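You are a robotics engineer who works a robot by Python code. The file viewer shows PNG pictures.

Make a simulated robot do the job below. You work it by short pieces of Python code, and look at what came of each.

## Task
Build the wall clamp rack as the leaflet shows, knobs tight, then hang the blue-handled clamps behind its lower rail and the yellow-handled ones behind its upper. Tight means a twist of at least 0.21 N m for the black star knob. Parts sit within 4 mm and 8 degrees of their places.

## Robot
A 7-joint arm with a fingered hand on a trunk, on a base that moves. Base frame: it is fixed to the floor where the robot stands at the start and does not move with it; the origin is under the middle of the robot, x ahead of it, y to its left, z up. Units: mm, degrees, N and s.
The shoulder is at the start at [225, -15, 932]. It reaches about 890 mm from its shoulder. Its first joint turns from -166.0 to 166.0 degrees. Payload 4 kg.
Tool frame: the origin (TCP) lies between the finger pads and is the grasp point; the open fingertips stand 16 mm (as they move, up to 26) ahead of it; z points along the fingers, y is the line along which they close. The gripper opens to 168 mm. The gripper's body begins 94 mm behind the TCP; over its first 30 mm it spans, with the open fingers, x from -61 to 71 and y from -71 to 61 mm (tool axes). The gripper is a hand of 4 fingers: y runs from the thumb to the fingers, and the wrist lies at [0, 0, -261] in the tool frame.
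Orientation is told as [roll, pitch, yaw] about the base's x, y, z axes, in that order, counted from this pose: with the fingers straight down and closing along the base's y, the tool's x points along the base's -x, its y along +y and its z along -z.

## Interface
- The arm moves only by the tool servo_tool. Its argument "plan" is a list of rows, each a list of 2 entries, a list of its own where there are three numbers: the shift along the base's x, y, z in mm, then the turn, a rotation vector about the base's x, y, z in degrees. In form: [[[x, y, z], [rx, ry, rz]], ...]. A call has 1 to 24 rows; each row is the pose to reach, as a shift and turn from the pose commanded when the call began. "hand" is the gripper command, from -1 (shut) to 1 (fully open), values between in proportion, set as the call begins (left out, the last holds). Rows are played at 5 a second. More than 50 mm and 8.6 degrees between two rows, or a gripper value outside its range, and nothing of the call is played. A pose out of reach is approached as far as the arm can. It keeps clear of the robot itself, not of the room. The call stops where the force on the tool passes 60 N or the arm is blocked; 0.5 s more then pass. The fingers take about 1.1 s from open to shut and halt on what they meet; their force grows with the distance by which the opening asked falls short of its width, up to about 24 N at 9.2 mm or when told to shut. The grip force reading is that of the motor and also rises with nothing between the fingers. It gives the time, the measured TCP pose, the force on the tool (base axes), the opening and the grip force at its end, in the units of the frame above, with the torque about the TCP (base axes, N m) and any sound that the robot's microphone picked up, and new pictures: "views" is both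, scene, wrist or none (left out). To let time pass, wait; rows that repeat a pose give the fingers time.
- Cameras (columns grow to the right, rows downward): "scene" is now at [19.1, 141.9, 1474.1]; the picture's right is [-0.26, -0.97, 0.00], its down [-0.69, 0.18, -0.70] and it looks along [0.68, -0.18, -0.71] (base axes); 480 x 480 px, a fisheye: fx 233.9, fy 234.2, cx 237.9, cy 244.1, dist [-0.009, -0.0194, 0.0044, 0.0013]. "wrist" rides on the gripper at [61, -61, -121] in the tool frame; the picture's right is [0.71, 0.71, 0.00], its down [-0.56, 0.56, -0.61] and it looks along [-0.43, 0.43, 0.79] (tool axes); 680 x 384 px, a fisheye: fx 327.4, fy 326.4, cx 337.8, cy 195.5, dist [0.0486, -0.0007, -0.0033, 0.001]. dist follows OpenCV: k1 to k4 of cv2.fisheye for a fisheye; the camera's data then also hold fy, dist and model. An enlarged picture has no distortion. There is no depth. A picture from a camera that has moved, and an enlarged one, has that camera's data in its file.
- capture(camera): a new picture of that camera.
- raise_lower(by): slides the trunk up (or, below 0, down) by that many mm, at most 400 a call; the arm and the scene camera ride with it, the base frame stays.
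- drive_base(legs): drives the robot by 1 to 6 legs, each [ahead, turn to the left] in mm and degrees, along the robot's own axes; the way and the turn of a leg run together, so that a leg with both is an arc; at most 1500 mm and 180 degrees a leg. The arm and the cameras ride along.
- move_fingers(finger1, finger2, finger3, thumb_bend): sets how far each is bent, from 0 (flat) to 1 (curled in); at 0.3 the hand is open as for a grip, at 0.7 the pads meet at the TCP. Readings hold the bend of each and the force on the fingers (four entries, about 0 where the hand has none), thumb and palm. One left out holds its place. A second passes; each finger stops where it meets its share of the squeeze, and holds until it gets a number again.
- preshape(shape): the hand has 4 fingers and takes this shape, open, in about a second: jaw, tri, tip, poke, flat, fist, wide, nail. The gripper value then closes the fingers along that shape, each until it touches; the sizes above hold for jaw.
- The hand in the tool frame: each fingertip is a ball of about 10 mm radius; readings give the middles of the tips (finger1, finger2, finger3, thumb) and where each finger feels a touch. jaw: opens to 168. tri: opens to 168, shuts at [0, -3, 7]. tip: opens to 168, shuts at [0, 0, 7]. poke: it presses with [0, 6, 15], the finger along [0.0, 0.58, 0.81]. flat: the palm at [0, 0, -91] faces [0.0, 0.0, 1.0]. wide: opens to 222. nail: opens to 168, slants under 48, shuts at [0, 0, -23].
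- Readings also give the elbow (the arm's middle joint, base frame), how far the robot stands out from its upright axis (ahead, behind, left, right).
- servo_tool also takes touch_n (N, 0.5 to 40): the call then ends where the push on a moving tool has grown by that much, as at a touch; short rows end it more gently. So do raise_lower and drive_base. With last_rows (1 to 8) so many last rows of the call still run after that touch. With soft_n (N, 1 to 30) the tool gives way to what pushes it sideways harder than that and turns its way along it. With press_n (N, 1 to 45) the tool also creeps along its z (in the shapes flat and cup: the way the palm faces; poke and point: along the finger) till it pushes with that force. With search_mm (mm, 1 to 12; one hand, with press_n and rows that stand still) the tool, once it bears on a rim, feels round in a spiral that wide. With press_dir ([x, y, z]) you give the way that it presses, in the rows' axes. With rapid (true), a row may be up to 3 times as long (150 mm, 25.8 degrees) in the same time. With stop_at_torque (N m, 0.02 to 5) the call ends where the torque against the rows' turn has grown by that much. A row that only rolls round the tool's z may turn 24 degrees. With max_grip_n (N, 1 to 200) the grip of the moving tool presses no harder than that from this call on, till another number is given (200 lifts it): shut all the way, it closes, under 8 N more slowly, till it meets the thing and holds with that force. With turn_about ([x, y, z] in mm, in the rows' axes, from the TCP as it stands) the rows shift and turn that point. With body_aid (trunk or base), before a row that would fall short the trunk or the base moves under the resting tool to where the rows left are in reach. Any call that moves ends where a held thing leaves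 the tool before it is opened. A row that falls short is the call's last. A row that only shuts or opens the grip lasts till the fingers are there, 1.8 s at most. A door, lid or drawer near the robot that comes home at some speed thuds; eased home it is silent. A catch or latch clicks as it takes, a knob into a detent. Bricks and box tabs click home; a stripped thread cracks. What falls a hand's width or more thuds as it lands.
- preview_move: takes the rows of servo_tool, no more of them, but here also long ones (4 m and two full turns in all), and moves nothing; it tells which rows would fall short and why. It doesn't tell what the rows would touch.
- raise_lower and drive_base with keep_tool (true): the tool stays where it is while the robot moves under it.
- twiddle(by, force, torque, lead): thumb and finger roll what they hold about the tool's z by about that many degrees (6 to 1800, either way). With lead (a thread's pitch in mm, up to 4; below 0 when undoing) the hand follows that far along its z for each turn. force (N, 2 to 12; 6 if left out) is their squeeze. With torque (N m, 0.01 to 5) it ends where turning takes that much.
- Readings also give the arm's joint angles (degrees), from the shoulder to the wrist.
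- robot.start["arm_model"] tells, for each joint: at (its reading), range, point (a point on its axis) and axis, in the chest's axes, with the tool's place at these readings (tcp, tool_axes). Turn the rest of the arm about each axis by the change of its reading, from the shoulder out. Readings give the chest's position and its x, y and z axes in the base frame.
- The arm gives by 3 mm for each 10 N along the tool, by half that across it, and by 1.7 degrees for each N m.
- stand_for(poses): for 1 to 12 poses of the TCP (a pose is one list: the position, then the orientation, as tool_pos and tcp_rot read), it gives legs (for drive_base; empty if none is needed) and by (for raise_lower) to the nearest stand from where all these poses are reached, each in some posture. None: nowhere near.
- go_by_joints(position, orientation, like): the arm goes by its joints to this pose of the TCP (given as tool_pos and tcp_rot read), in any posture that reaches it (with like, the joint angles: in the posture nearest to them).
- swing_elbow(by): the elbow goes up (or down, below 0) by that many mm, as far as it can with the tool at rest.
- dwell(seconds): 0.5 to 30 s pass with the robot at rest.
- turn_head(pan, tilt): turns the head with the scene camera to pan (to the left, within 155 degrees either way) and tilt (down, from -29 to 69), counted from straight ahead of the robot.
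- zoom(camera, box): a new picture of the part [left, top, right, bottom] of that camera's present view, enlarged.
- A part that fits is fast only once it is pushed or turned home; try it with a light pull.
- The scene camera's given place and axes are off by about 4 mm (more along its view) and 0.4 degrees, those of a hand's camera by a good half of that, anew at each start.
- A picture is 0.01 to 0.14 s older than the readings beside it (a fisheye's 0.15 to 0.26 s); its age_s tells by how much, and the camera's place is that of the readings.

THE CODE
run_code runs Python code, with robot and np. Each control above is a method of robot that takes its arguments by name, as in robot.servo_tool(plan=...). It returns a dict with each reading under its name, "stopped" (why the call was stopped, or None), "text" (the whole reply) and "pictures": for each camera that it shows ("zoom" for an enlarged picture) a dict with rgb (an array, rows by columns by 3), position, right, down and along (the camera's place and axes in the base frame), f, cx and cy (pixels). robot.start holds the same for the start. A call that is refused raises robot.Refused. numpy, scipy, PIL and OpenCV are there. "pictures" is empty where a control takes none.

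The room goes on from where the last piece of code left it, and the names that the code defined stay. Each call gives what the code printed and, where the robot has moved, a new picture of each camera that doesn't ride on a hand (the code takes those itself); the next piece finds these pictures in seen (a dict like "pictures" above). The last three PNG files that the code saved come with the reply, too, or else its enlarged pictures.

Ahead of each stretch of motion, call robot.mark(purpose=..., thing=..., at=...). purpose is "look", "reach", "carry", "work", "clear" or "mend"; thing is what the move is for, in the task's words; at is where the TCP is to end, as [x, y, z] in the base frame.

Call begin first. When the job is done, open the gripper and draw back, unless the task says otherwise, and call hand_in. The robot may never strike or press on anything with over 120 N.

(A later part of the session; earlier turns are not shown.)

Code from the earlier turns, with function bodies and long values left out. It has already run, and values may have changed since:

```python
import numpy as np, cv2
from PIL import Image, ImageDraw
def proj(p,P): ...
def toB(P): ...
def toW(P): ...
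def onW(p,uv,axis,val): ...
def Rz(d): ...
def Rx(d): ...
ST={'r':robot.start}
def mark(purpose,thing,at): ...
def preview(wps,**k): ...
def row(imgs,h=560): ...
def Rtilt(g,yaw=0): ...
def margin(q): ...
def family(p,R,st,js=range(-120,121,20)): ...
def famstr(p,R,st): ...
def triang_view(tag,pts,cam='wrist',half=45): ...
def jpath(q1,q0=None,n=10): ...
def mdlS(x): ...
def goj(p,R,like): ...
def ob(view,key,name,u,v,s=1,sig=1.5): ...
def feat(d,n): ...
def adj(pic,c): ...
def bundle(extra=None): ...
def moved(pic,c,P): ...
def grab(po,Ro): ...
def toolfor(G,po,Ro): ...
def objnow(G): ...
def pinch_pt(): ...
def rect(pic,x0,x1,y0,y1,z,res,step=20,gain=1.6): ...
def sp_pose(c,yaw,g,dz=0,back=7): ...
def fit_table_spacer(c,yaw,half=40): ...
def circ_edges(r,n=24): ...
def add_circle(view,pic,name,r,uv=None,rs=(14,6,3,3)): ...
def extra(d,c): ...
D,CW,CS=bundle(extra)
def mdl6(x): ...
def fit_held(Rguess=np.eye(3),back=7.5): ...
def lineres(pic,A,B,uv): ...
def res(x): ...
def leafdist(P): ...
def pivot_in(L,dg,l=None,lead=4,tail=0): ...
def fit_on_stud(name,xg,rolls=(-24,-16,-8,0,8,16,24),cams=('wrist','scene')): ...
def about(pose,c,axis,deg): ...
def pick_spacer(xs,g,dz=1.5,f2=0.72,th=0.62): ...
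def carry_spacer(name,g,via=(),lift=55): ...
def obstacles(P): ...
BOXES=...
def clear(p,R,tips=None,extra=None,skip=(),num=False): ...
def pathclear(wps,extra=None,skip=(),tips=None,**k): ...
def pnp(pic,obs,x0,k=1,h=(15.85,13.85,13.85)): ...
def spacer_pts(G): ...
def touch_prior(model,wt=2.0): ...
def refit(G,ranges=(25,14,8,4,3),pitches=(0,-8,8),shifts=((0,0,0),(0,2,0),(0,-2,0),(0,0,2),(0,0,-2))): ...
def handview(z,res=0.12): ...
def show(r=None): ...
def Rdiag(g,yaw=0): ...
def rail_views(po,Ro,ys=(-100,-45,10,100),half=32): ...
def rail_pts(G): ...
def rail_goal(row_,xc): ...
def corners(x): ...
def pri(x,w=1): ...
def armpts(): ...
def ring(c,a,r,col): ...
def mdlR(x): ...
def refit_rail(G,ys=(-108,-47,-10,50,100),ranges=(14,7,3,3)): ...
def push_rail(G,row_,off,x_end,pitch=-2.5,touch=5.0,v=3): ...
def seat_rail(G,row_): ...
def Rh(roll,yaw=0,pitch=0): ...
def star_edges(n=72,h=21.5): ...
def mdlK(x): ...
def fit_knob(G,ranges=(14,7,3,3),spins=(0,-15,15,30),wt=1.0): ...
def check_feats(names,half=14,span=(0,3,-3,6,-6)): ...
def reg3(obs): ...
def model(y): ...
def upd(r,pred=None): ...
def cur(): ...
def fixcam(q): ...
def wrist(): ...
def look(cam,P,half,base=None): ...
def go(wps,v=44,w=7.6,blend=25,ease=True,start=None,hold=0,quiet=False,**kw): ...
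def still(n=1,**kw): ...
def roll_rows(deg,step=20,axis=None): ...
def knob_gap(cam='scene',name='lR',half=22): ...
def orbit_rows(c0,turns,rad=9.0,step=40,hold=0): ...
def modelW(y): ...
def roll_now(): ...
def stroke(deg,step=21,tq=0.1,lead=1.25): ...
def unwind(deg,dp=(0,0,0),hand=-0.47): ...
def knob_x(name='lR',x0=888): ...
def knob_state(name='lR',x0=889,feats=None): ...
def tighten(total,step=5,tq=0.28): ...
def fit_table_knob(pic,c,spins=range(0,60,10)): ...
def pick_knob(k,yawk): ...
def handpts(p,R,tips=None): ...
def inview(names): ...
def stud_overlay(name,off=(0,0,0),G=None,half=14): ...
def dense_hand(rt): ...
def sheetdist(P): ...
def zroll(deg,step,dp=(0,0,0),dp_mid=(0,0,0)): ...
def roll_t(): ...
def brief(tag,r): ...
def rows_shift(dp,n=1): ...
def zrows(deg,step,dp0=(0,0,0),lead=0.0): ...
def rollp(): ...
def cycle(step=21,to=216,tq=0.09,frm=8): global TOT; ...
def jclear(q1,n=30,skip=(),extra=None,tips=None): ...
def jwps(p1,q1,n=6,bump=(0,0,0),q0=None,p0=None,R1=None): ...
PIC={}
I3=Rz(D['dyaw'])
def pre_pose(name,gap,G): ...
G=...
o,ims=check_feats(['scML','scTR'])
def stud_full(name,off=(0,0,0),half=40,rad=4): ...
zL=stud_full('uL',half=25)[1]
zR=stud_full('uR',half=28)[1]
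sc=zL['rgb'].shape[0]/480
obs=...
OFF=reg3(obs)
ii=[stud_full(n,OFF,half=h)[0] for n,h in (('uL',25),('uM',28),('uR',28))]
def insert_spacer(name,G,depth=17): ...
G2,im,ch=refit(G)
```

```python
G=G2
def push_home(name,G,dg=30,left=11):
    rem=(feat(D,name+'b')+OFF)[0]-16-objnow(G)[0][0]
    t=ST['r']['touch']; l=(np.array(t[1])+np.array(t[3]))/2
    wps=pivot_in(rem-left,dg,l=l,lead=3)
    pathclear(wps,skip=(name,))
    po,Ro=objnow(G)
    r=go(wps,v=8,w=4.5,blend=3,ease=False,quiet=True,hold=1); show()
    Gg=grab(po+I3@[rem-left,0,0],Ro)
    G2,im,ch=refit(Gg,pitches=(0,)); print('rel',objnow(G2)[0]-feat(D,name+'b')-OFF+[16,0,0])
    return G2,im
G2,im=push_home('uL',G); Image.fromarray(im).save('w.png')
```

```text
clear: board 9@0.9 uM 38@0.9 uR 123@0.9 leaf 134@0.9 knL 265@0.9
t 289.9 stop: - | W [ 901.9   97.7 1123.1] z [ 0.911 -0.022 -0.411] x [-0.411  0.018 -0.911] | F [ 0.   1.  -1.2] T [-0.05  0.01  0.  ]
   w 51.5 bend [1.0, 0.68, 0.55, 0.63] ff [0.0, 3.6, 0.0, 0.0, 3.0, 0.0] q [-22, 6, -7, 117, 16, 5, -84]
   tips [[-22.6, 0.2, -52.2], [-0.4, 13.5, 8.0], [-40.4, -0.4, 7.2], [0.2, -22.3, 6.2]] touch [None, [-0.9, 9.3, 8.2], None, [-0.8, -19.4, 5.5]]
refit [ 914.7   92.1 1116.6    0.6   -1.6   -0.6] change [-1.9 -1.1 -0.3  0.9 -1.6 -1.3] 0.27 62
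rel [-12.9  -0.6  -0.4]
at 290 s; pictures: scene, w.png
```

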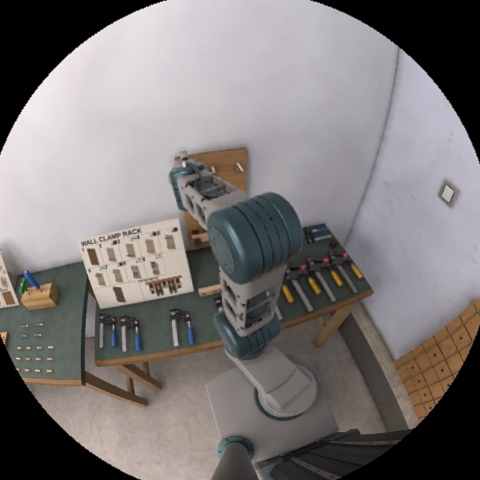

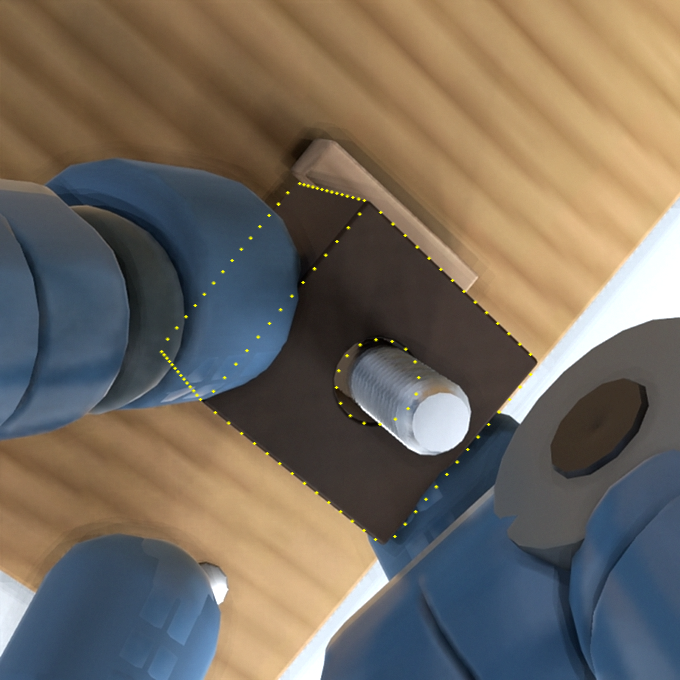

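```python
G=G2
def finish_spacer(name,G,dg=8,extra=1.5):
    rem=(feat(D,name+'b')+OFF)[0]-16-objnow(G)[0][0]
    t=ST['r']['touch']; l=(np.array(t[1])+np.array(t[3]))/2
    wps=pivot_in(rem+extra,dg,l=l,lead=0,tail=5)
    pathclear(wps,skip=(name,))
    po,Ro=objnow(G); p0,Ra=cur(); c0=p0+Ra@l
    r=go(wps,v=4,w=2.5,blend=2,ease=False,quiet=True,touch_n=3.5); show()
    p1,R1=cur(); mv=(p1+R1@l-c0)[0]
    Gg=grab(po+I3@[min(mv,rem),0,0],Ro)
    G2,im,ch=refit(Gg,pitches=(0,)); print('moved',mv,'rel',objnow(G2)[0]-feat(D,name+'b')-OFF+[16,0,0])
    return G2,im
G2,im=finish_spacer('uL',G); Image.fromarray(im).save('w.png')
```

```text
clear: board 0@0.8 uM 32@0.8 uR 123@0.8 leaf 125@0.8 knL 257@0.8
t 291.8 stop: stopped in row 5: the force on the tool changed by as much as was aske | W [ 915.    99.4 1124.8] z [ 0.96  -0.028 -0.279] x [-0.278  0.021 -0.96 ] | F [-1.1  0.2  0.1] T [-0.02  0.02  0.04]
   w 51.3 bend [1.0, 0.68, 0.55, 0.63] ff [0.0, 4.2, 0.0, 0.1, 3.9, 0.0] q [-23, 6, -5, 122, 17, -9, -81]
   tips [[-22.6, 0.2, -52.2], [0.6, 14.0, 6.8], [-40.4, -0.4, 7.2], [0.2, -22.3, 6.2]] touch [None, [-0.3, 8.3, 7.8], None, [-0.6, -18.7, 5.6]]
refit [ 925.1   92.9 1116.8    0.8    3.5    0.7] change [-2.6  0.8  0.2  0.1  5.1  1.4] 0.33 70
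moved 13.360245005023444 rel [-2.6  0.2 -0.2]
at 292 s; pictures: scene, w.png
```

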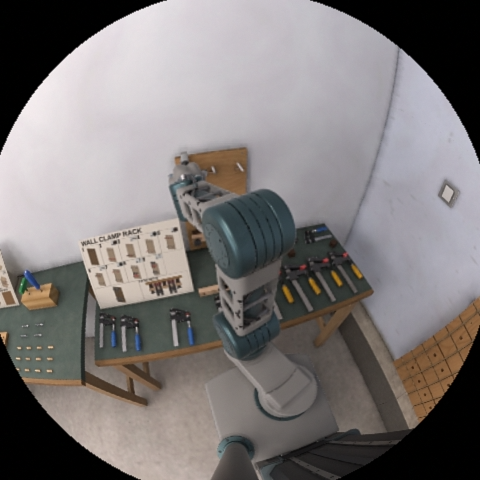

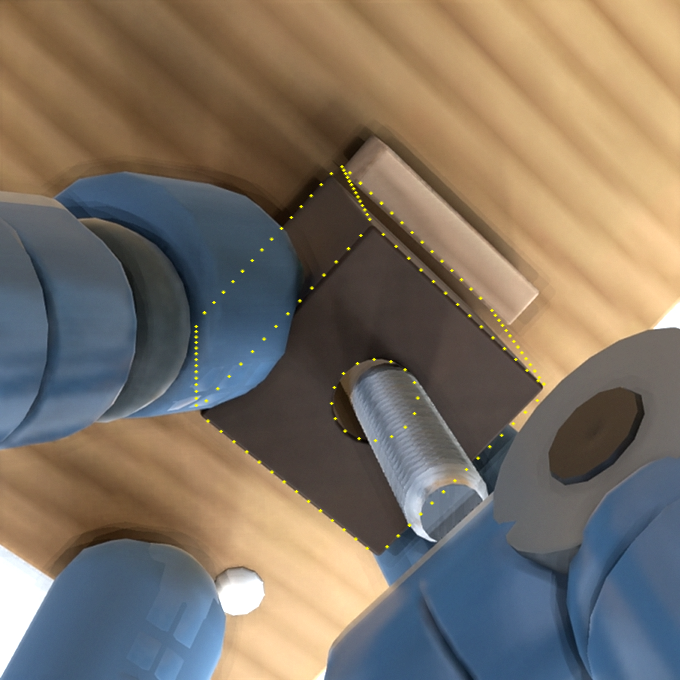

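```python
def release_spacer():
    p,R=cur(); mark('clear','spacer',p+[-60,0,0])
    r=upd(robot.move_fingers(finger2=0.565,thumb_bend=0.565)); print('open',toW(r['contact_force']),r['finger forces'])
release_spacer()
BOXES['usL']=((909,78,1101),(945,108,1131))
p,R=cur()
S5=np.array([800,-310,0.])
Tg,Rs=sp_pose(S5[:2],S5[2],28,1.5); A=Tg-60*Rs[:,2]+[0,0,15]
wps=[(p+[-75,0,0],R),(np.array([775,-130,960]),Rtilt(48)),(A,Rs)]
b=pathclear(wps,skip=('usL',)); pv=preview(wps)
r=go(wps[:1],v=30,quiet=True,hold=0); 
mark('reach','spacer',Tg)
w=wrist(); x,im0=fit_on_stud('uL',927,rolls=(0,),cams=('wrist',))
r=go(wps[1:],hold=2)
xs,im=fit_table_spacer(S5[:2],S5[2]); 
Image.fromarray(row([im0,im,np.clip(wrist()['rgb']*1.3,0,255).astype('u1')],480)).save('w.png')
```

```text
open [ 0.2  0.3 -0.2] [0.0, 0.1, 0.0, 0.0, 0.0, 0.0]
clear: uL 6@0.0 board 11@0.0 uM 30@0.0 uR 76@0.4 table 77@1.0
16 rows; every row is in reach
fingertips at the last pose, as now bent (base frame): [[792.0, -205.0, 848.0], [794.0, -172.0, 786.0], [835.0, -199.0, 804.0], [804.0, -243.0, 786.0]]
uL (array([ 924.7,   93.1, 1115.1,   -0. ,   -0.2,    0.9]), 0.12808500525587632, 88)
t 297.9 stop: - | W [ 760.8 -310.4  792. ] z [ 0.466 -0.002 -0.885] x [-0.885 -0.006 -0.466] | F [ 0.8 -0.5  0.4] T [-0.   -0.03 -0.02]
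   w 59.1 bend [1.0, 0.56, 0.55, 0.55] ff [0.0, 0.1, 0.0, 0.0, 0.0, 0.0] q [24, 21, 29, 119, -20, 12, -129]
   tips [[-22.6, 0.2, -52.2], [-0.8, 39.2, 6.9], [-40.4, -0.4, 7.2], [0.3, -39.4, 5.8]] touch None
    {'mean force': [0.2, -0.3, -0.25]}
   err [ 0.7 -0.4 -1.3] deg [-0.3  0.2  0.3]
spacer (array([ 802.2, -311.2,   -1.3,  717.2]), 0.5046653909615024, 120)
at 298 s; pictures: scene, w.png
```

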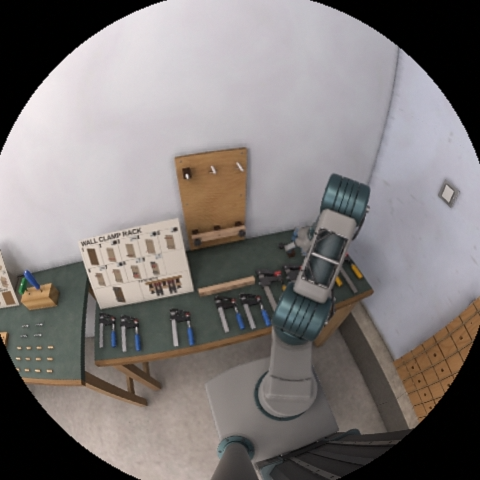

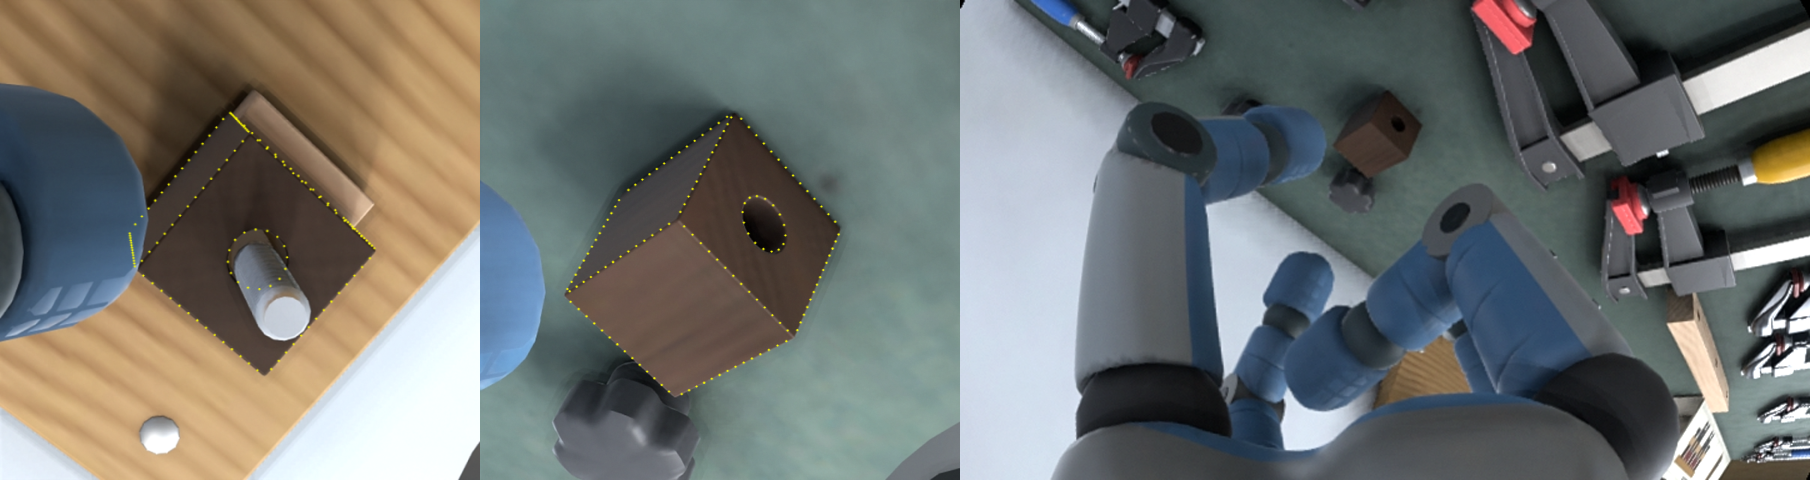

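```python
PIC['Y12_w']=wrist()
r=pick_spacer(xs,28,dz=2.0)
r=still(2); print(r['finger forces'])
G,im=fit_held(Rz(xs[2])); print(G[0])
Image.fromarray(im).save('w.png')
p,R=cur(); Pp=pre_pose('uM',30,G)
wps=[(p+[-5,0,50],R),(Pp[0]+[-45,-25,-15],Pp[1]),Pp]
b=pathclear(wps,extra=spacer_pts(G)); pv=preview(wps)
```

```text
at [-0.2  0.6 -0. ] [-0.6 -0.2  0.3]
t 300.5 stop: - | W [ 790.1 -310.1  725.8] z [ 0.468 -0.006 -0.884] x [-0.884  0.022 -0.468] | F [ 0.4 -1.1 -0.1] T [-0.   -0.02 -0.01]
   w 53.9 bend [1.0, 0.65, 0.55, 0.62] ff [0.1, 0.8, 0.0, 0.0, 0.9, 0.1] q [23, 19, 43, 111, -18, 4, -126]
   tips [[-22.6, 0.2, -52.2], [0.2, 19.4, 8.0], [-40.4, -0.4, 7.2], [-0.2, -26.7, 7.0]] touch [None, [0.1, 10.1, 9.0], None, [-0.5, -17.8, 6.9]]
    {'mean force': [0.08, 0.19, -0.03]}
[0.1, 7.5, 0.0, 0.1, 7.6, 0.0]
held (array([ 800.8, -318.1,  716.5,    4.2,   -0. ,    3.3]), 0.46507186256101607, 84) rel pinch [ 7.2 -0.8 -3.1]
[-5.3 -7.8 13.3]
clear: table 9@0.0 uM 14@1.0 uR 37@0.7 board 55@1.0 uL 60@1.0
14 rows; every row is in reach
fingertips at the last pose, as now bent (base frame): [[824.0, 124.0, 1182.0], [831.0, 134.0, 1118.0], [868.0, 124.0, 1139.0], [833.0, 92.0, 1122.0]]
at 301 s; pictures: scene, w.png
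```

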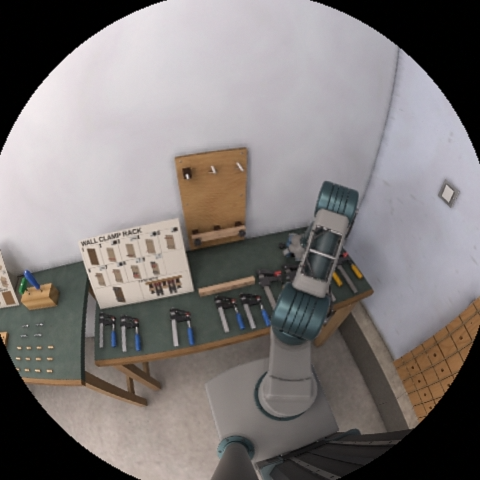

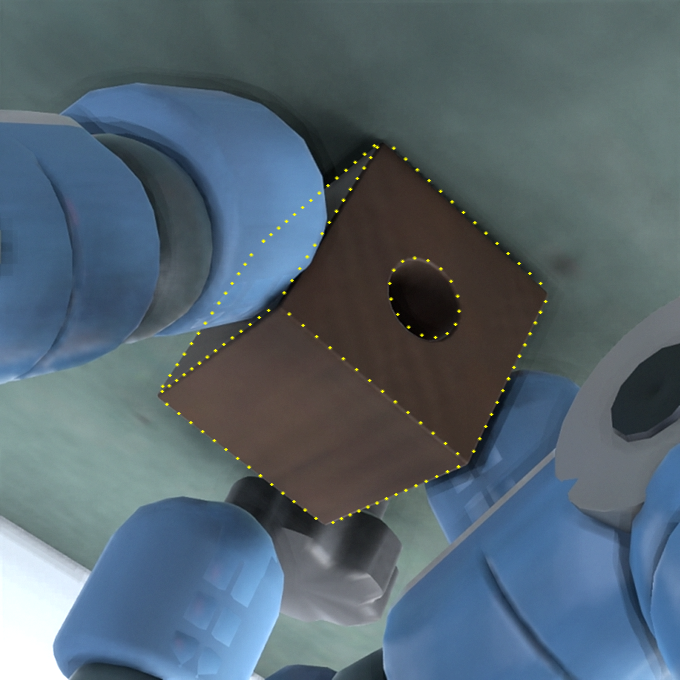

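```python
mark('carry','spacer',Pp[0]); r=go(wps,v=42,hold=2)
G,im,ch=refit(G); print(objnow(G)[0]-feat(D,'uM')-OFF)
ii=[stud_full(n,OFF,half=h)[0] for n,h in (('uM',25),('uR',28))]
Image.fromarray(row([im]+ii,560)).save('w.png')
pathclear([pre_pose('uM',-16,G)],skip=('uM',))
```

```text
t 304.7 stop: - | W [ 836.9    6.6 1125.4] z [ 0.469 -0.096 -0.878] x [-0.88   0.035 -0.474] | F [-0.5  0.3 -0.2] T [ 0.04  0.01 -0.01]
   w 54.0 bend [1.0, 0.67, 0.55, 0.62] ff [0.0, 7.8, 0.1, 0.0, 7.8, 0.0] q [-18, 14, 2, 82, 19, 67, -102]
   tips [[-22.6, 0.2, -52.2], [0.4, 15.4, 7.7], [-40.4, -0.4, 7.2], [-0.7, -27.8, 7.4]] touch [None, [-0.1, 8.3, 7.7], None, [-0.9, -20.7, 7.2]]
    {'mean force': [0.58, 0.18, -0.01]}
   err [-0.2  0.1 -0.3] deg [ 0.  -0.3  0. ]
refit [ 848.2   -1.3 1116.3   -2.5    0.7   -1.4] change [ 1.   1.4 -0.4 -2.5  0.9 -1.7] 0.02 94
[-45.1   1.3  -0.7]
clear: board 12@0.8 usL 40@0.8 uL 41@0.8 uR 47@0.8 leaf 180@0.0
at 305 s; pictures: scene, w.png
```

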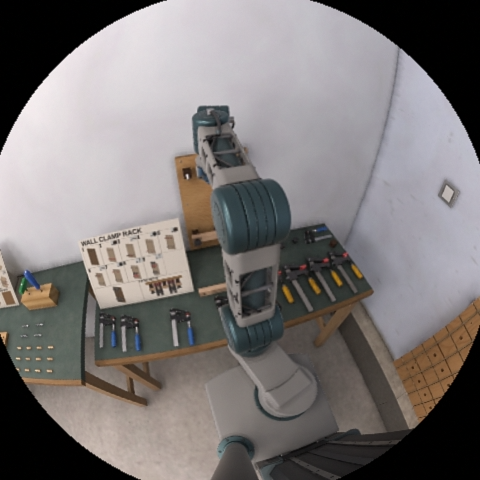

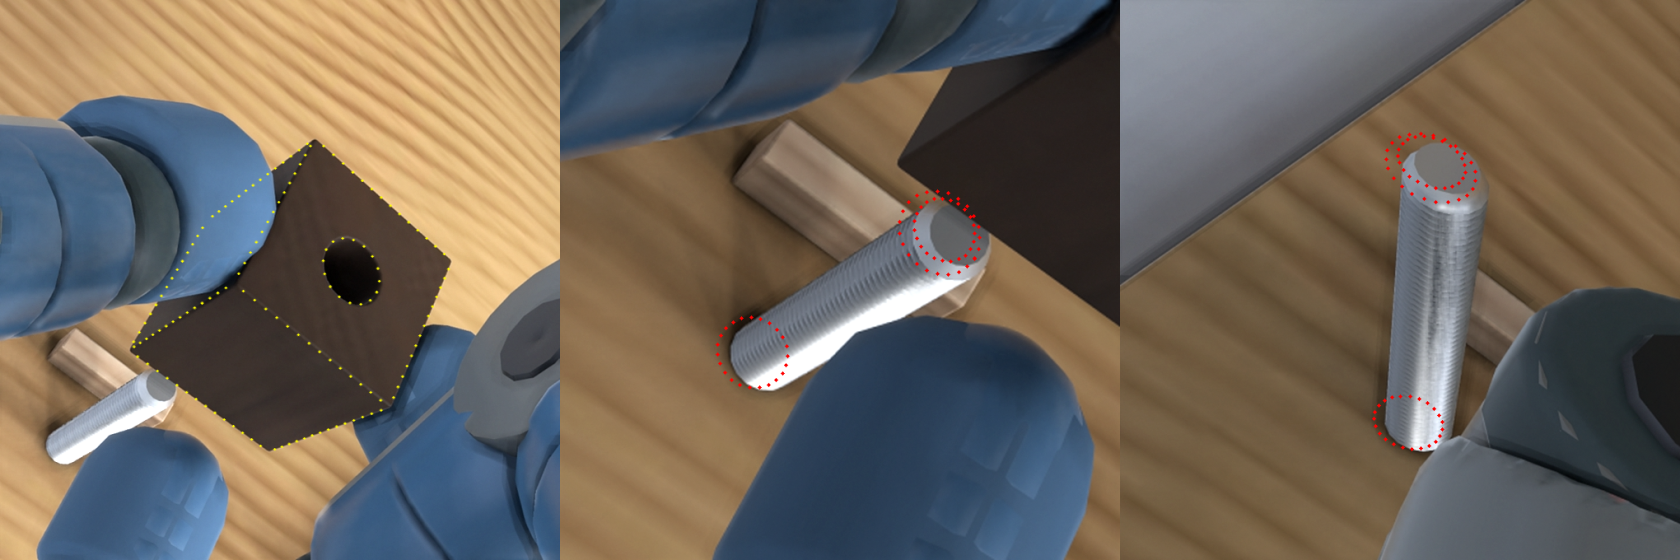

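```python
def reg_manual(items,h=560):
    obs=[]
    for name,half,tip,base in items:
        z=stud_full(name,OFF,half=half)[1]; sc=z['rgb'].shape[0]/h
        if tip is not None: obs.append((z,name,np.array(tip)*sc))
        if base is not None: obs.append((z,name+'b',np.array(base)*sc))
    return reg3(obs)
OFF=reg_manual([('uM',25,(395,234),(205,355)),('uR',28,(320,166),(301,426))])
print(objnow(G)[0]-feat(D,'uM')-OFF)
r=insert_spacer('uM',G,depth=16)
G2,im,ch=refit(G); Image.fromarray(im).save('w.png'); print(objnow(G2)[0]-feat(D,'uM')-OFF)
```

```text
offset [-0.2 -0.6  0.5] res 0.8
[-44.8   0.3  -0.4]
lined [-20.5  -0.8   0.5]
t 307.1 stop: - | W [ 881.3    4.9 1125.2] z [ 0.482 -0.039 -0.875] x [-0.875  0.029 -0.483] | F [ 0.3  0.5 -0.5] T [-0.   -0.01  0.01]
   w 53.8 bend [1.0, 0.67, 0.55, 0.62] ff [0.1, 7.9, 0.1, 0.0, 7.8, 0.0] q [-12, 10, 10, 72, 8, 69, -95]
   tips [[-22.6, 0.2, -52.2], [0.4, 15.4, 7.7], [-40.4, -0.4, 7.2], [-0.7, -27.8, 7.4]] touch [None, [-0.5, 8.1, 8.0], None, [0.0, -19.8, 6.6]]
depth [15.9 -0.5 -0.8]
refit [ 892.9   -2.2 1116.1   -0.1   -0.1    0.2] change [ 0.  -0.1  0.2 -0.3 -0.1 -0.2] 0.09 93
[-0.1 -0.7 -0.6]
at 307 s; pictures: scene, w.png
```

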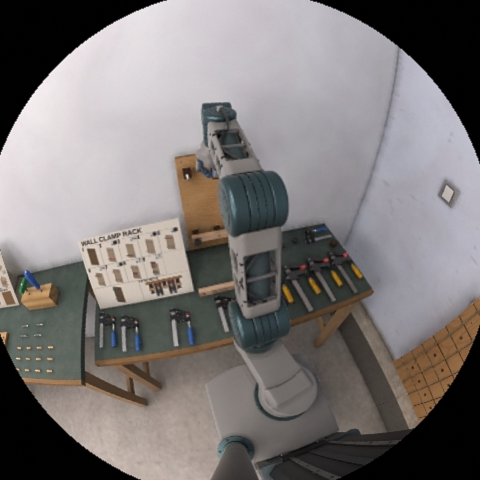

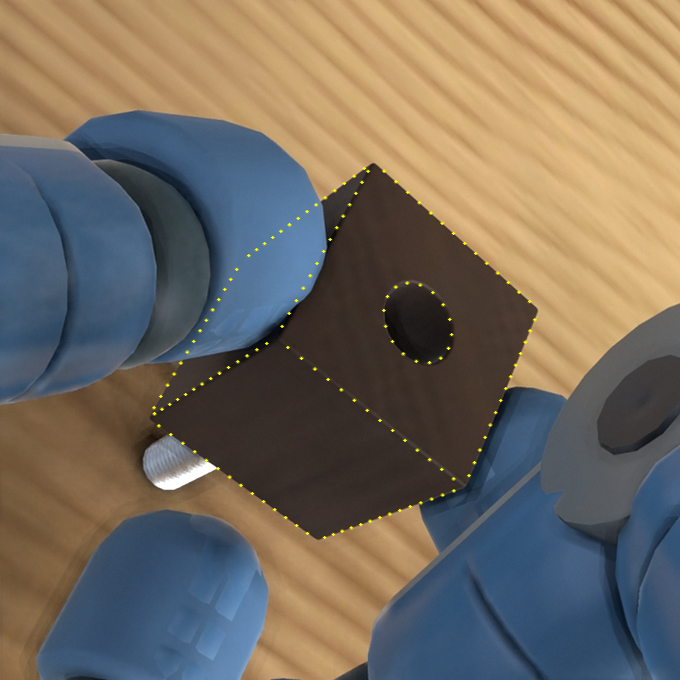

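```python
G=G2
t=ST['r']['touch']; l=(np.array(t[1])+np.array(t[3]))/2
b=pathclear(pivot_in(23.8,39,l=l,lead=3),skip=('uM',))
if b['board'][0]>1:
    G2,im=push_home('uM',G,dg=39)
    Image.fromarray(im).save('w.png')
```

```text
clear: board 9@0.5 uL 27@1.0 usL 30@1.0 uR 34@1.0 leaf 171@1.0
clear: board 10@0.5 uL 27@1.0 usL 30@1.0 uR 34@1.0 leaf 171@1.0
t 309.3 stop: - | W [ 901.9    4.8 1121.4] z [ 0.926 -0.048 -0.374] x [-0.375  0.002 -0.927] | F [ 0.6 -1.1 -1.5] T [-0.03  0.03  0.  ]
   w 52.9 bend [1.0, 0.68, 0.55, 0.62] ff [0.1, 6.3, 0.0, 0.0, 7.6, 0.1] q [-13, 12, -11, 123, 3, 0, -90]
   tips [[-22.6, 0.2, -52.2], [0.2, 14.3, 7.1], [-40.4, -0.4, 7.2], [0.5, -24.9, 6.0]] touch [None, [0.5, 10.1, 7.8], None, [-0.2, -18.6, 5.9]]
refit [ 914.9   -1.  1115.1   -1.4   -3.4   -2.4] change [-1.8  1.1 -1.1 -1.3 -3.2 -2.6] 0.43 55
rel [-12.8   0.3  -1.7]
at 309 s; pictures: scene, w.png
```

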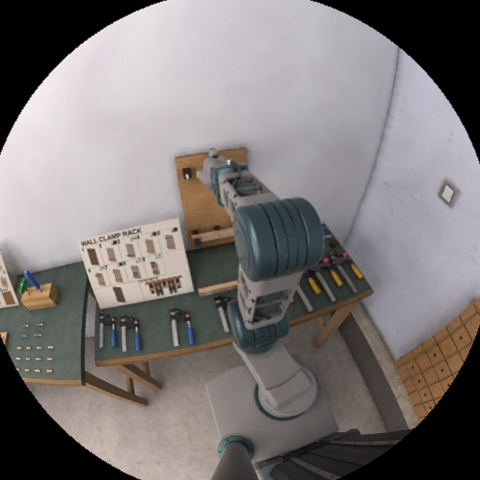

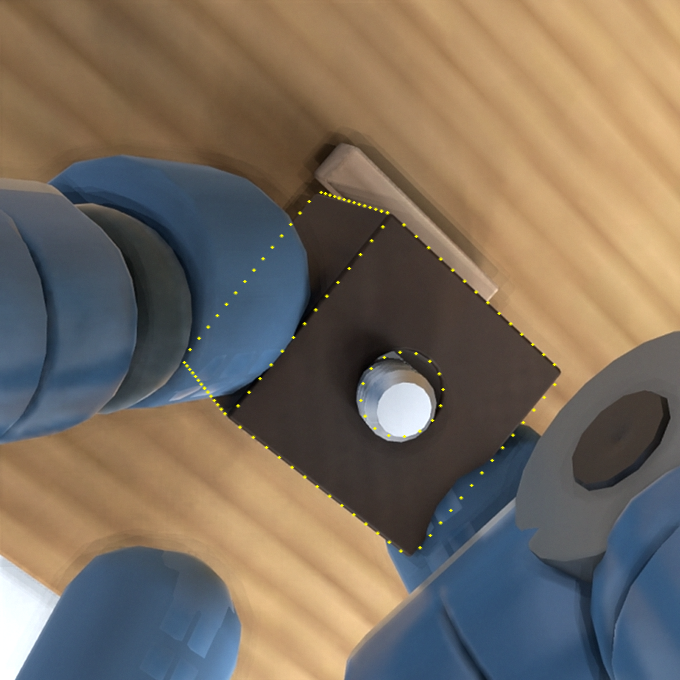

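```python
G=G2
G2,im=finish_spacer('uM',G,dg=10,extra=2.5); Image.fromarray(im).save('w.png')
```

```text
clear: board 2@0.8 usL 21@0.8 uL 25@0.8 uR 30@0.8 leaf 166@0.8
t 311.3 stop: stopped in row 6: the force on the tool changed by as much as was aske | W [ 913.9    5.5 1120.7] z [ 0.976 -0.052 -0.21 ] x [-0.211 -0.014 -0.977] | F [-1.2 -0.2  0.5] T [-0.04 -0.01  0.  ]
   w 52.9 bend [1.0, 0.68, 0.55, 0.62] ff [0.0, 7.0, 0.1, 0.0, 7.9, 0.0] q [-13, 12, -8, 129, 4, -19, -90]
   tips [[-22.6, 0.2, -52.2], [0.3, 13.0, 6.7], [-40.4, -0.4, 7.2], [0.5, -24.9, 6.0]] touch [None, [0.3, 9.6, 7.3], None, [-0.2, -18.8, 5.8]]
refit [ 926.3   -0.6 1114.5   -1.7    0.1    0.2] change [-1.1  0.4 -0.6 -0.2  3.4  2.6] 0.35 90
moved 12.430911268944556 rel [-1.4  0.8 -2.2]
at 311 s; pictures: scene, w.png
```

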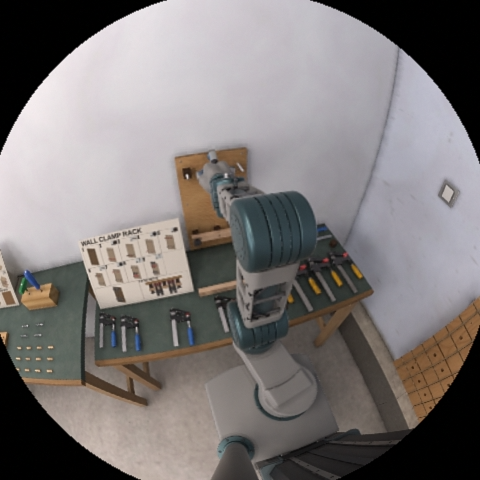

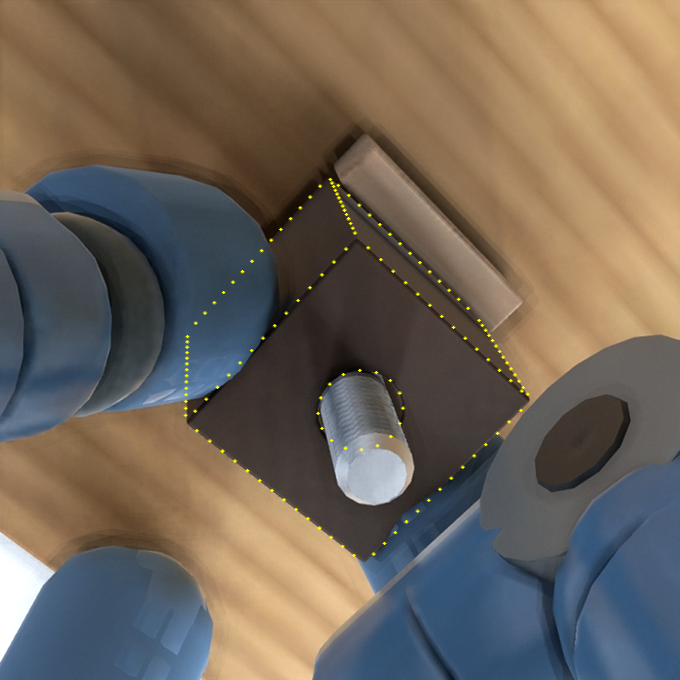

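```python
z=adj(look('scene',(800,-520,715),130),CS); 
Image.fromarray(row([np.clip(z['rgb']*1.4,0,255).astype('u1'),rect(z,700,920,-620,-400,722,0.33,step=20)],660)).save('s.png')
```

```text
at 311 s; pictures: s.png
```

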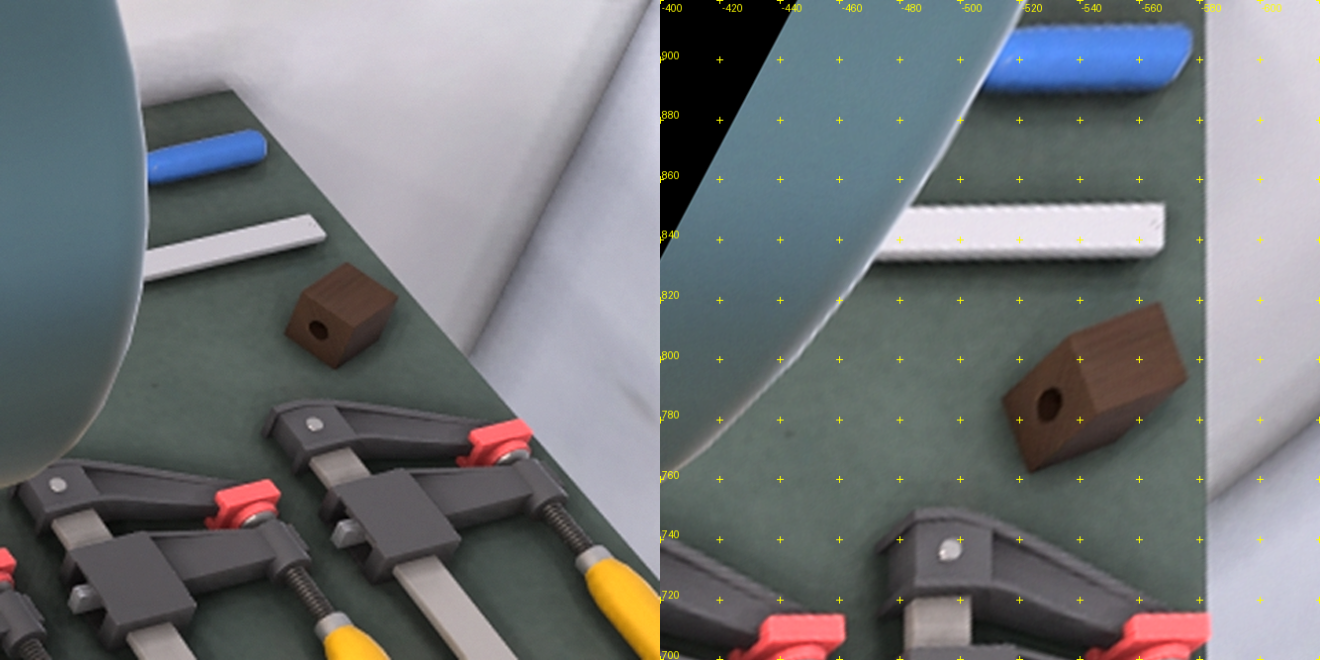

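```python
release_spacer()
BOXES['usM']=((909,-16,1101),(945,14,1131))
p,R=cur()
S6=np.array([795,-552,-70.])
Tg,Rs=sp_pose(S6[:2],S6[2],32,1.5); A=Tg-60*Rs[:,2]+[0,0,15]
wps=[(p+[-70,0,0],R),(np.array([780,-250,980]),Rtilt(50,-32)),(A,Rs)]
b=pathclear(wps,skip=('usM',)); pv=preview(wps)
if 'every row' in pv['text']:
    r=go(wps[:1],v=30,quiet=True,hold=0); 
    mark('reach','spacer',Tg)
    x,im0=fit_on_stud('uM',927,rolls=(0,),cams=('wrist',))
    r=go(wps[1:],hold=2)
    xs,im=fit_table_spacer(S6[:2],S6[2]); 
    Image.fromarray(row([im0,im,np.clip(wrist()['rgb']*1.3,0,255).astype('u1')],480)).save('w.png')
```

```text
open [-0.1 -0.2  0.2] [0.0, 0.0, 0.0, 0.0, 0.0, 0.0]
clear: uL 12@0.0 board 15@0.0 uM 18@0.0 usL 19@0.0 uR 26@0.2
17 rows; every row is in reach
fingertips at the last pose, as now bent (base frame): [[840.0, -392.0, 848.0], [872.0, -387.0, 786.0], [861.0, -433.0, 807.0], [811.0, -420.0, 785.0]]
uM (array([ 924.4,   -1.6, 1113.6,   -0.1,    0.4,   -0.6]), 0.31469899714022376, 99)
t 317.5 stop: - | W [ 779.3 -510.5  791.2] z [ 0.182 -0.495 -0.85 ] x [-0.285  0.801 -0.527] | F [-0.2 -0.5 -0.3] T [-0.02  0.04 -0.01]
   w 59.5 bend [1.0, 0.56, 0.55, 0.56] ff [0.0, 0.1, 0.0, 0.0, 0.0, 0.0] q [22, 16, 49, 82, 17, 20, -68]
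   tips [[-22.6, 0.2, -52.2], [-0.4, 38.1, 7.1], [-40.4, -0.4, 7.2], [0.2, -38.7, 7.2]] touch None
    {'mean force': [0.81, -0.68, 0.28]}
   err [-0.6  0.   0.4] deg [ 0.3 -0.2 -0.2]
spacer (array([ 795. , -548.7,  -69.7,  716.6]), 0.3444530578901534, 130)
at 318 s; pictures: scene, w.png
```

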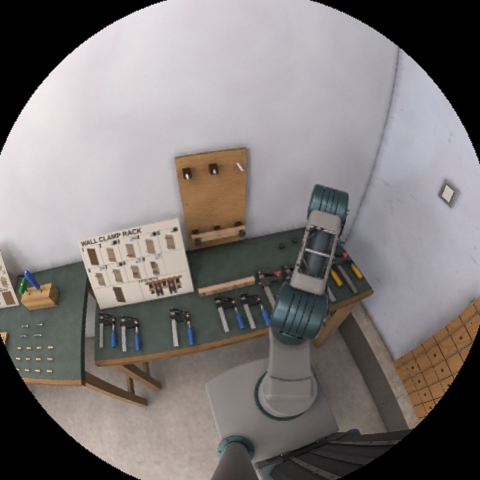

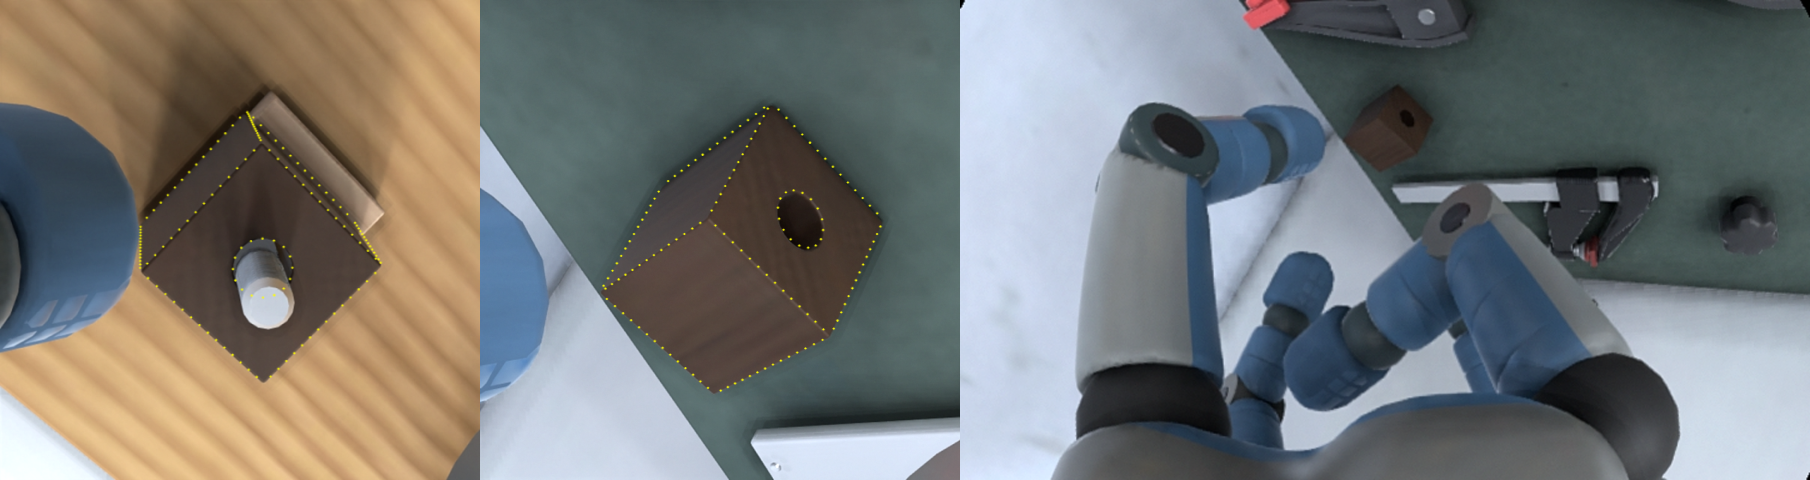

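```python
w=wrist(); PIC['B6_w']=w
u=(np.array([[1393-960,183],[1660-960,180]])*384/480)
print(onW(w,u,2,711))
edge=onW(w,u,2,711)[:,0].min()
if edge>839:
    r=pick_spacer(xs,32,dz=2.0)
    r=still(2); print(r['finger forces'])
    G,im=fit_held(Rz(xs[2])); print(G[0])
    Image.fromarray(im).save('w.png')
    p,R=cur(); Pp=pre_pose('uR',30,G)
    wps=[(p+[-3,8,50],R),(Pp[0]+[-35,-40,-20],Pp[1]),Pp]
    b=pathclear(wps,extra=spacer_pts(G)); pv=preview(wps)
else: Image.fromarray(rect(w,740,900,-600,-380,711,0.25)).save('w.png')
```

```text
[[ 842.8 -574.2  711. ]
 [ 844.5 -416.5  711. ]]
at [ 0.6 -0.1  0. ] [ 0.1  0.5 -0.8]
t 320.0 stop: - | W [ 791.5 -537.3  725.8] z [ 0.187 -0.501 -0.845] x [-0.293  0.793 -0.534] | F [0.1 0.5 0.1] T [ 0.    0.02 -0.03]
   w 54.0 bend [1.0, 0.65, 0.55, 0.62] ff [0.0, 0.8, 0.0, 0.0, 0.7, 0.0] q [25, 14, 63, 70, 16, 17, -69]
   tips [[-22.6, 0.2, -52.2], [-0.3, 19.8, 8.0], [-40.4, -0.4, 7.2], [-1.0, -26.4, 7.3]] touch [None, [1.0, 10.0, 8.9], None, [0.2, -17.6, 7.0]]
    {'mean force': [-0.33, 0.03, 0.11]}
[0.0, 6.4, 0.0, 0.0, 6.5, 0.0]
held (array([ 790.5, -551.3,  715.7,    0.6,   -0.1,  -67.2]), 0.44764579889579875, 94) rel pinch [ 1.5 -8.9 -3.9]
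[-5.4 -5.7 15.3]
clear: table 8@0.0 uR 19@1.0 board 74@1.0 usM 80@1.0 uM 81@1.0
16 rows; every row is in reach
fingertips at the last pose, as now bent (base frame): [[819.0, 23.0, 1183.0], [831.0, 41.0, 1119.0], [866.0, 28.0, 1143.0], [834.0, -2.0, 1122.0]]
at 321 s; pictures: scene, w.png
```

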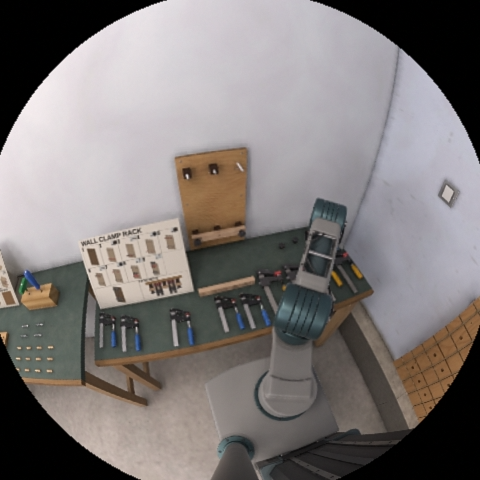

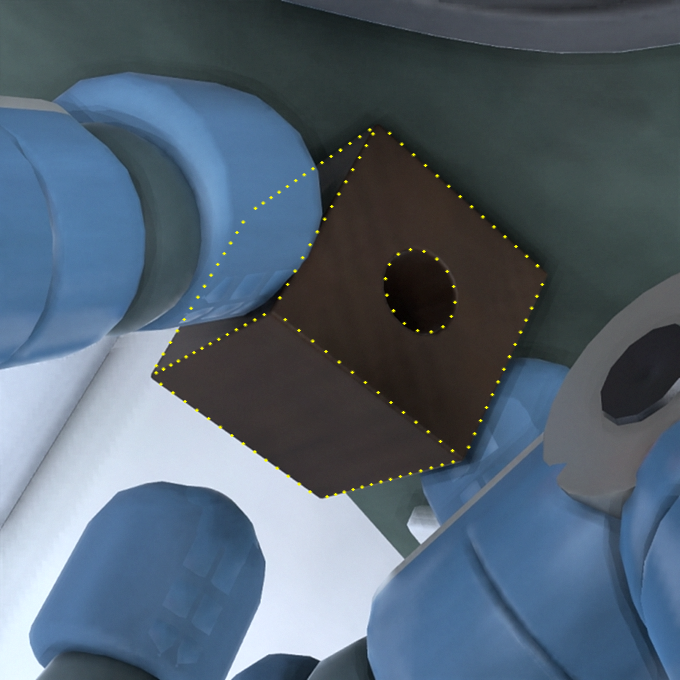

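```python
mark('carry','spacer',Pp[0]); r=go(wps,v=42,hold=2)
G,im,ch=refit(G); print(objnow(G)[0]-feat(D,'uR')-OFF)
ii=[stud_full(n,OFF,half=h)[0] for n,h in (('uR',25),)]
Image.fromarray(row([im]+ii,560)).save('w.png'); inview(['scTR','scMR','scML'])
```

```text
t 325.0 stop: - | W [ 823.2  -90.1 1126.3] z [ 0.537 -0.027 -0.843] x [-0.843  0.024 -0.537] | F [-0.1  0.1 -0.3] T [ 0.02 -0.02 -0.01]
   w 52.7 bend [1.0, 0.66, 0.55, 0.62] ff [0.0, 6.4, 0.0, 0.0, 6.4, 0.1] q [5, 8, -6, 93, -13, 61, -89]
   tips [[-22.6, 0.2, -52.2], [-0.6, 17.7, 9.0], [-40.4, -0.4, 7.2], [0.3, -25.2, 6.0]] touch [None, [0.2, 10.1, 8.8], None, [0.1, -18.5, 5.9]]
    {'mean force': [-0.22, -0.03, -0.16]}
   err [ 0.4  0.5 -0.4] deg [-0.1  0.   0.2]
refit [ 835.3  -95.  1116.5   -2.1    1.2   -0.8] change [-0.4  1.4  0.2 -1.9  1.1 -1.3] 0.08 93
[-46.    1.7  -0.2]
scTR [202. 232.]; scMR [311.  68.]; scML [446. 195.];
at 325 s; pictures: scene, w.png
```

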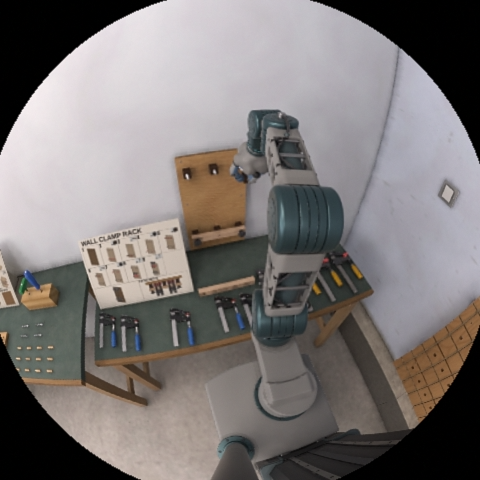

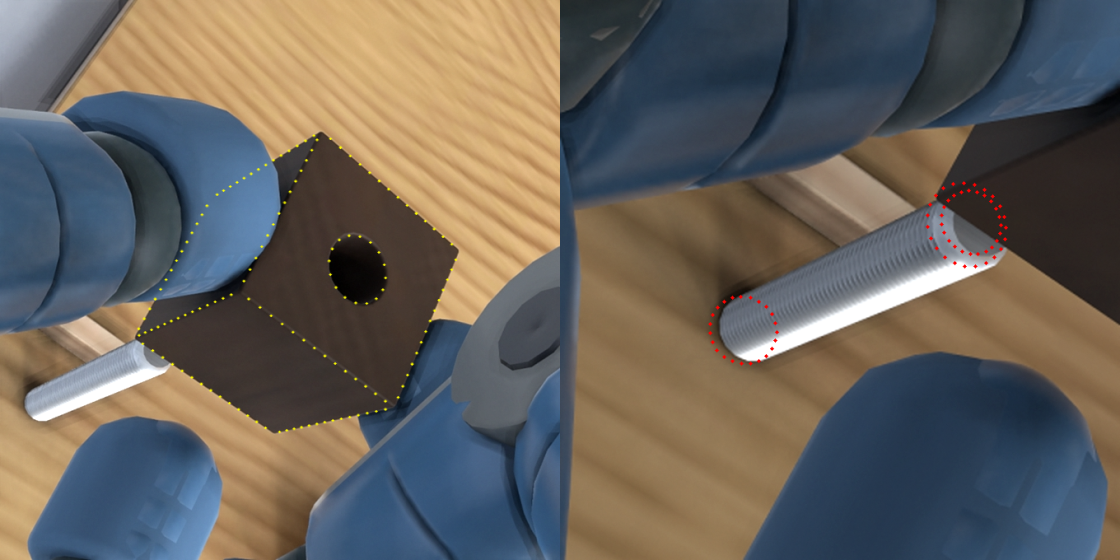

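```python
OFF=reg_manual([('uR',25,(418,225),(190,329))])
r=insert_spacer('uR',G,depth=17)
G2,im,ch=refit(G); print(objnow(G2)[0]-feat(D,'uR')-OFF); ims=[im]
if not r['stopped'] and ch[:3].max()<2:
    G=G2; G2,im=push_home('uR',G,dg=35); ims.append(im)
Image.fromarray(row(ims,560)).save('w.png')
```

```text
offset [ 0.3  0.2 -0. ] res 0.2
lined [-20.7  -0.7   0.1]
t 327.4 stop: - | W [ 870.   -91.3 1126.1] z [ 0.555  0.012 -0.832] x [-0.832  0.023 -0.555] | F [ 0.3 -0.2  0.7] T [-0.01  0.03 -0.01]
   w 52.7 bend [1.0, 0.66, 0.55, 0.62] ff [0.0, 6.4, 0.0, 0.0, 6.5, 0.0] q [7, 6, 3, 83, -17, 60, -86]
   tips [[-22.6, 0.2, -52.2], [-0.6, 17.7, 9.0], [-40.4, -0.4, 7.2], [0.3, -25.2, 6.0]] touch [None, [-0.4, 10.8, 8.7], None, [0.0, -18.0, 5.3]]
depth [16.6  0.3  0.3]
refit [ 883.   -96.3 1116.8   -0.4   -0.2    0.1] change [ 0.5 -0.7  0.4 -0.2 -0.2 -0.3] 0.1 92
[ 1.1 -0.4  0.6]
clear: board 11@0.9 usM 33@0.9 uM 35@0.9 usL 114@0.9 uL 122@0.9
t 329.4 stop: - | W [ 902.3  -91.4 1123.3] z [ 0.932 -0.001 -0.362] x [-0.362  0.03  -0.932] | F [ 0.3  0.2 -0.1] T [-0.01 -0.01  0.03]
   w 51.2 bend [1.0, 0.67, 0.55, 0.63] ff [0.0, 4.1, 0.1, 0.1, 3.8, 0.2] q [6, 9, -10, 122, -15, 0, -94]
   tips [[-22.6, 0.2, -52.2], [-0.3, 14.4, 8.3], [-40.4, -0.4, 7.2], [0.4, -22.9, 5.3]] touch [None, [0.0, 8.7, 8.1], None, [0.2, -19.3, 5.8]]
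refit [ 916.   -97.6 1116.8    1.2   -2.7   -3.3] change [-1.6 -1.4  0.   1.6 -2.5 -3.4] 0.46 56
rel [-12.6  -1.9   0.7]
at 329 s; pictures: scene, w.png
```

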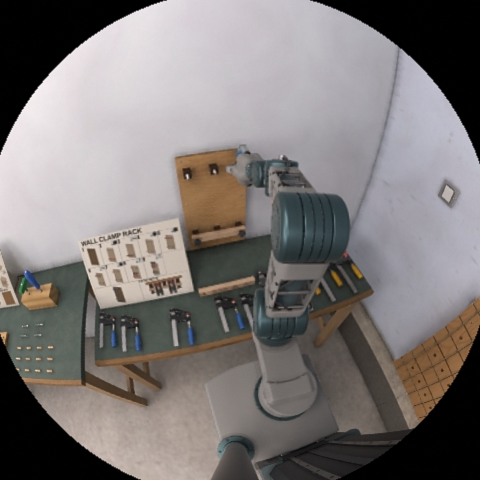

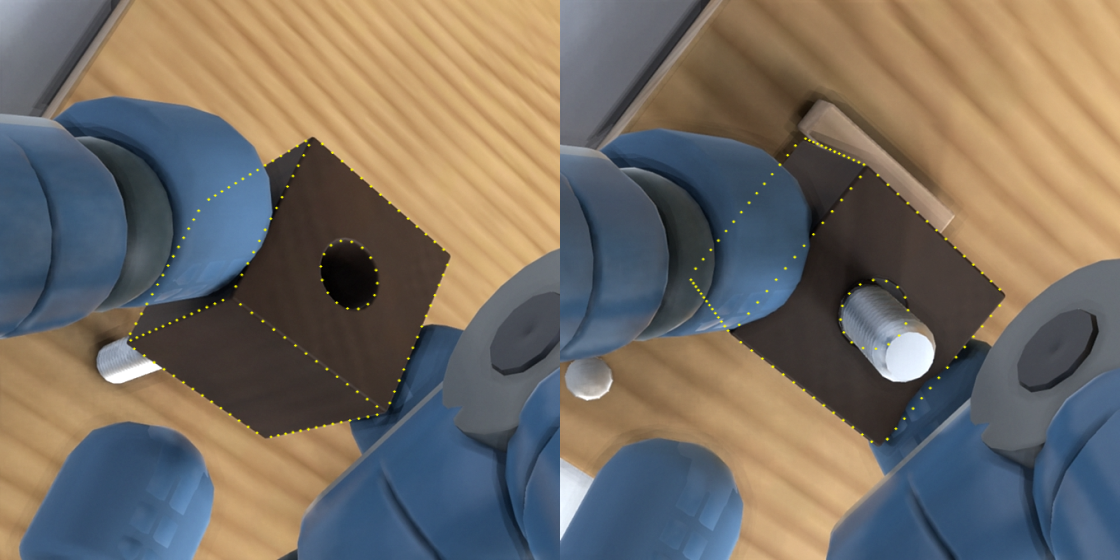

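```python
G=G2
G2,im=finish_spacer('uR',G,dg=10,extra=2.5); Image.fromarray(im).save('w.png')
```

```text
clear: board 3@0.8 usM 26@0.8 uM 30@0.8 usL 113@0.8 uL 123@0.8
t 331.6 stop: stopped in row 6: the force on the tool changed by as much as was aske | W [ 915.1  -90.9 1122.3] z [ 0.98  -0.011 -0.197] x [-0.197  0.031 -0.98 ] | F [-2.  -0.2 -0.5] T [ 0.02 -0.01  0.01]
   w 51.5 bend [1.0, 0.68, 0.55, 0.63] ff [0.0, 4.6, 0.1, 0.0, 4.6, 0.0] q [6, 9, -7, 128, -16, -19, -97]
   tips [[-22.6, 0.2, -52.2], [-0.3, 14.4, 7.3], [-40.4, -0.4, 7.2], [0.4, -22.9, 5.3]] touch [None, [0.8, 9.8, 7.0], None, [0.0, -18.8, 4.9]]
refit [ 926.9  -96.5 1115.9    1.4   -0.     0.3] change [-1.7  1.  -0.9  0.2  2.7  3.5] 0.2 94
moved 13.147401429533488 rel [-1.7 -0.9 -0.3]
at 332 s; pictures: scene, w.png
```

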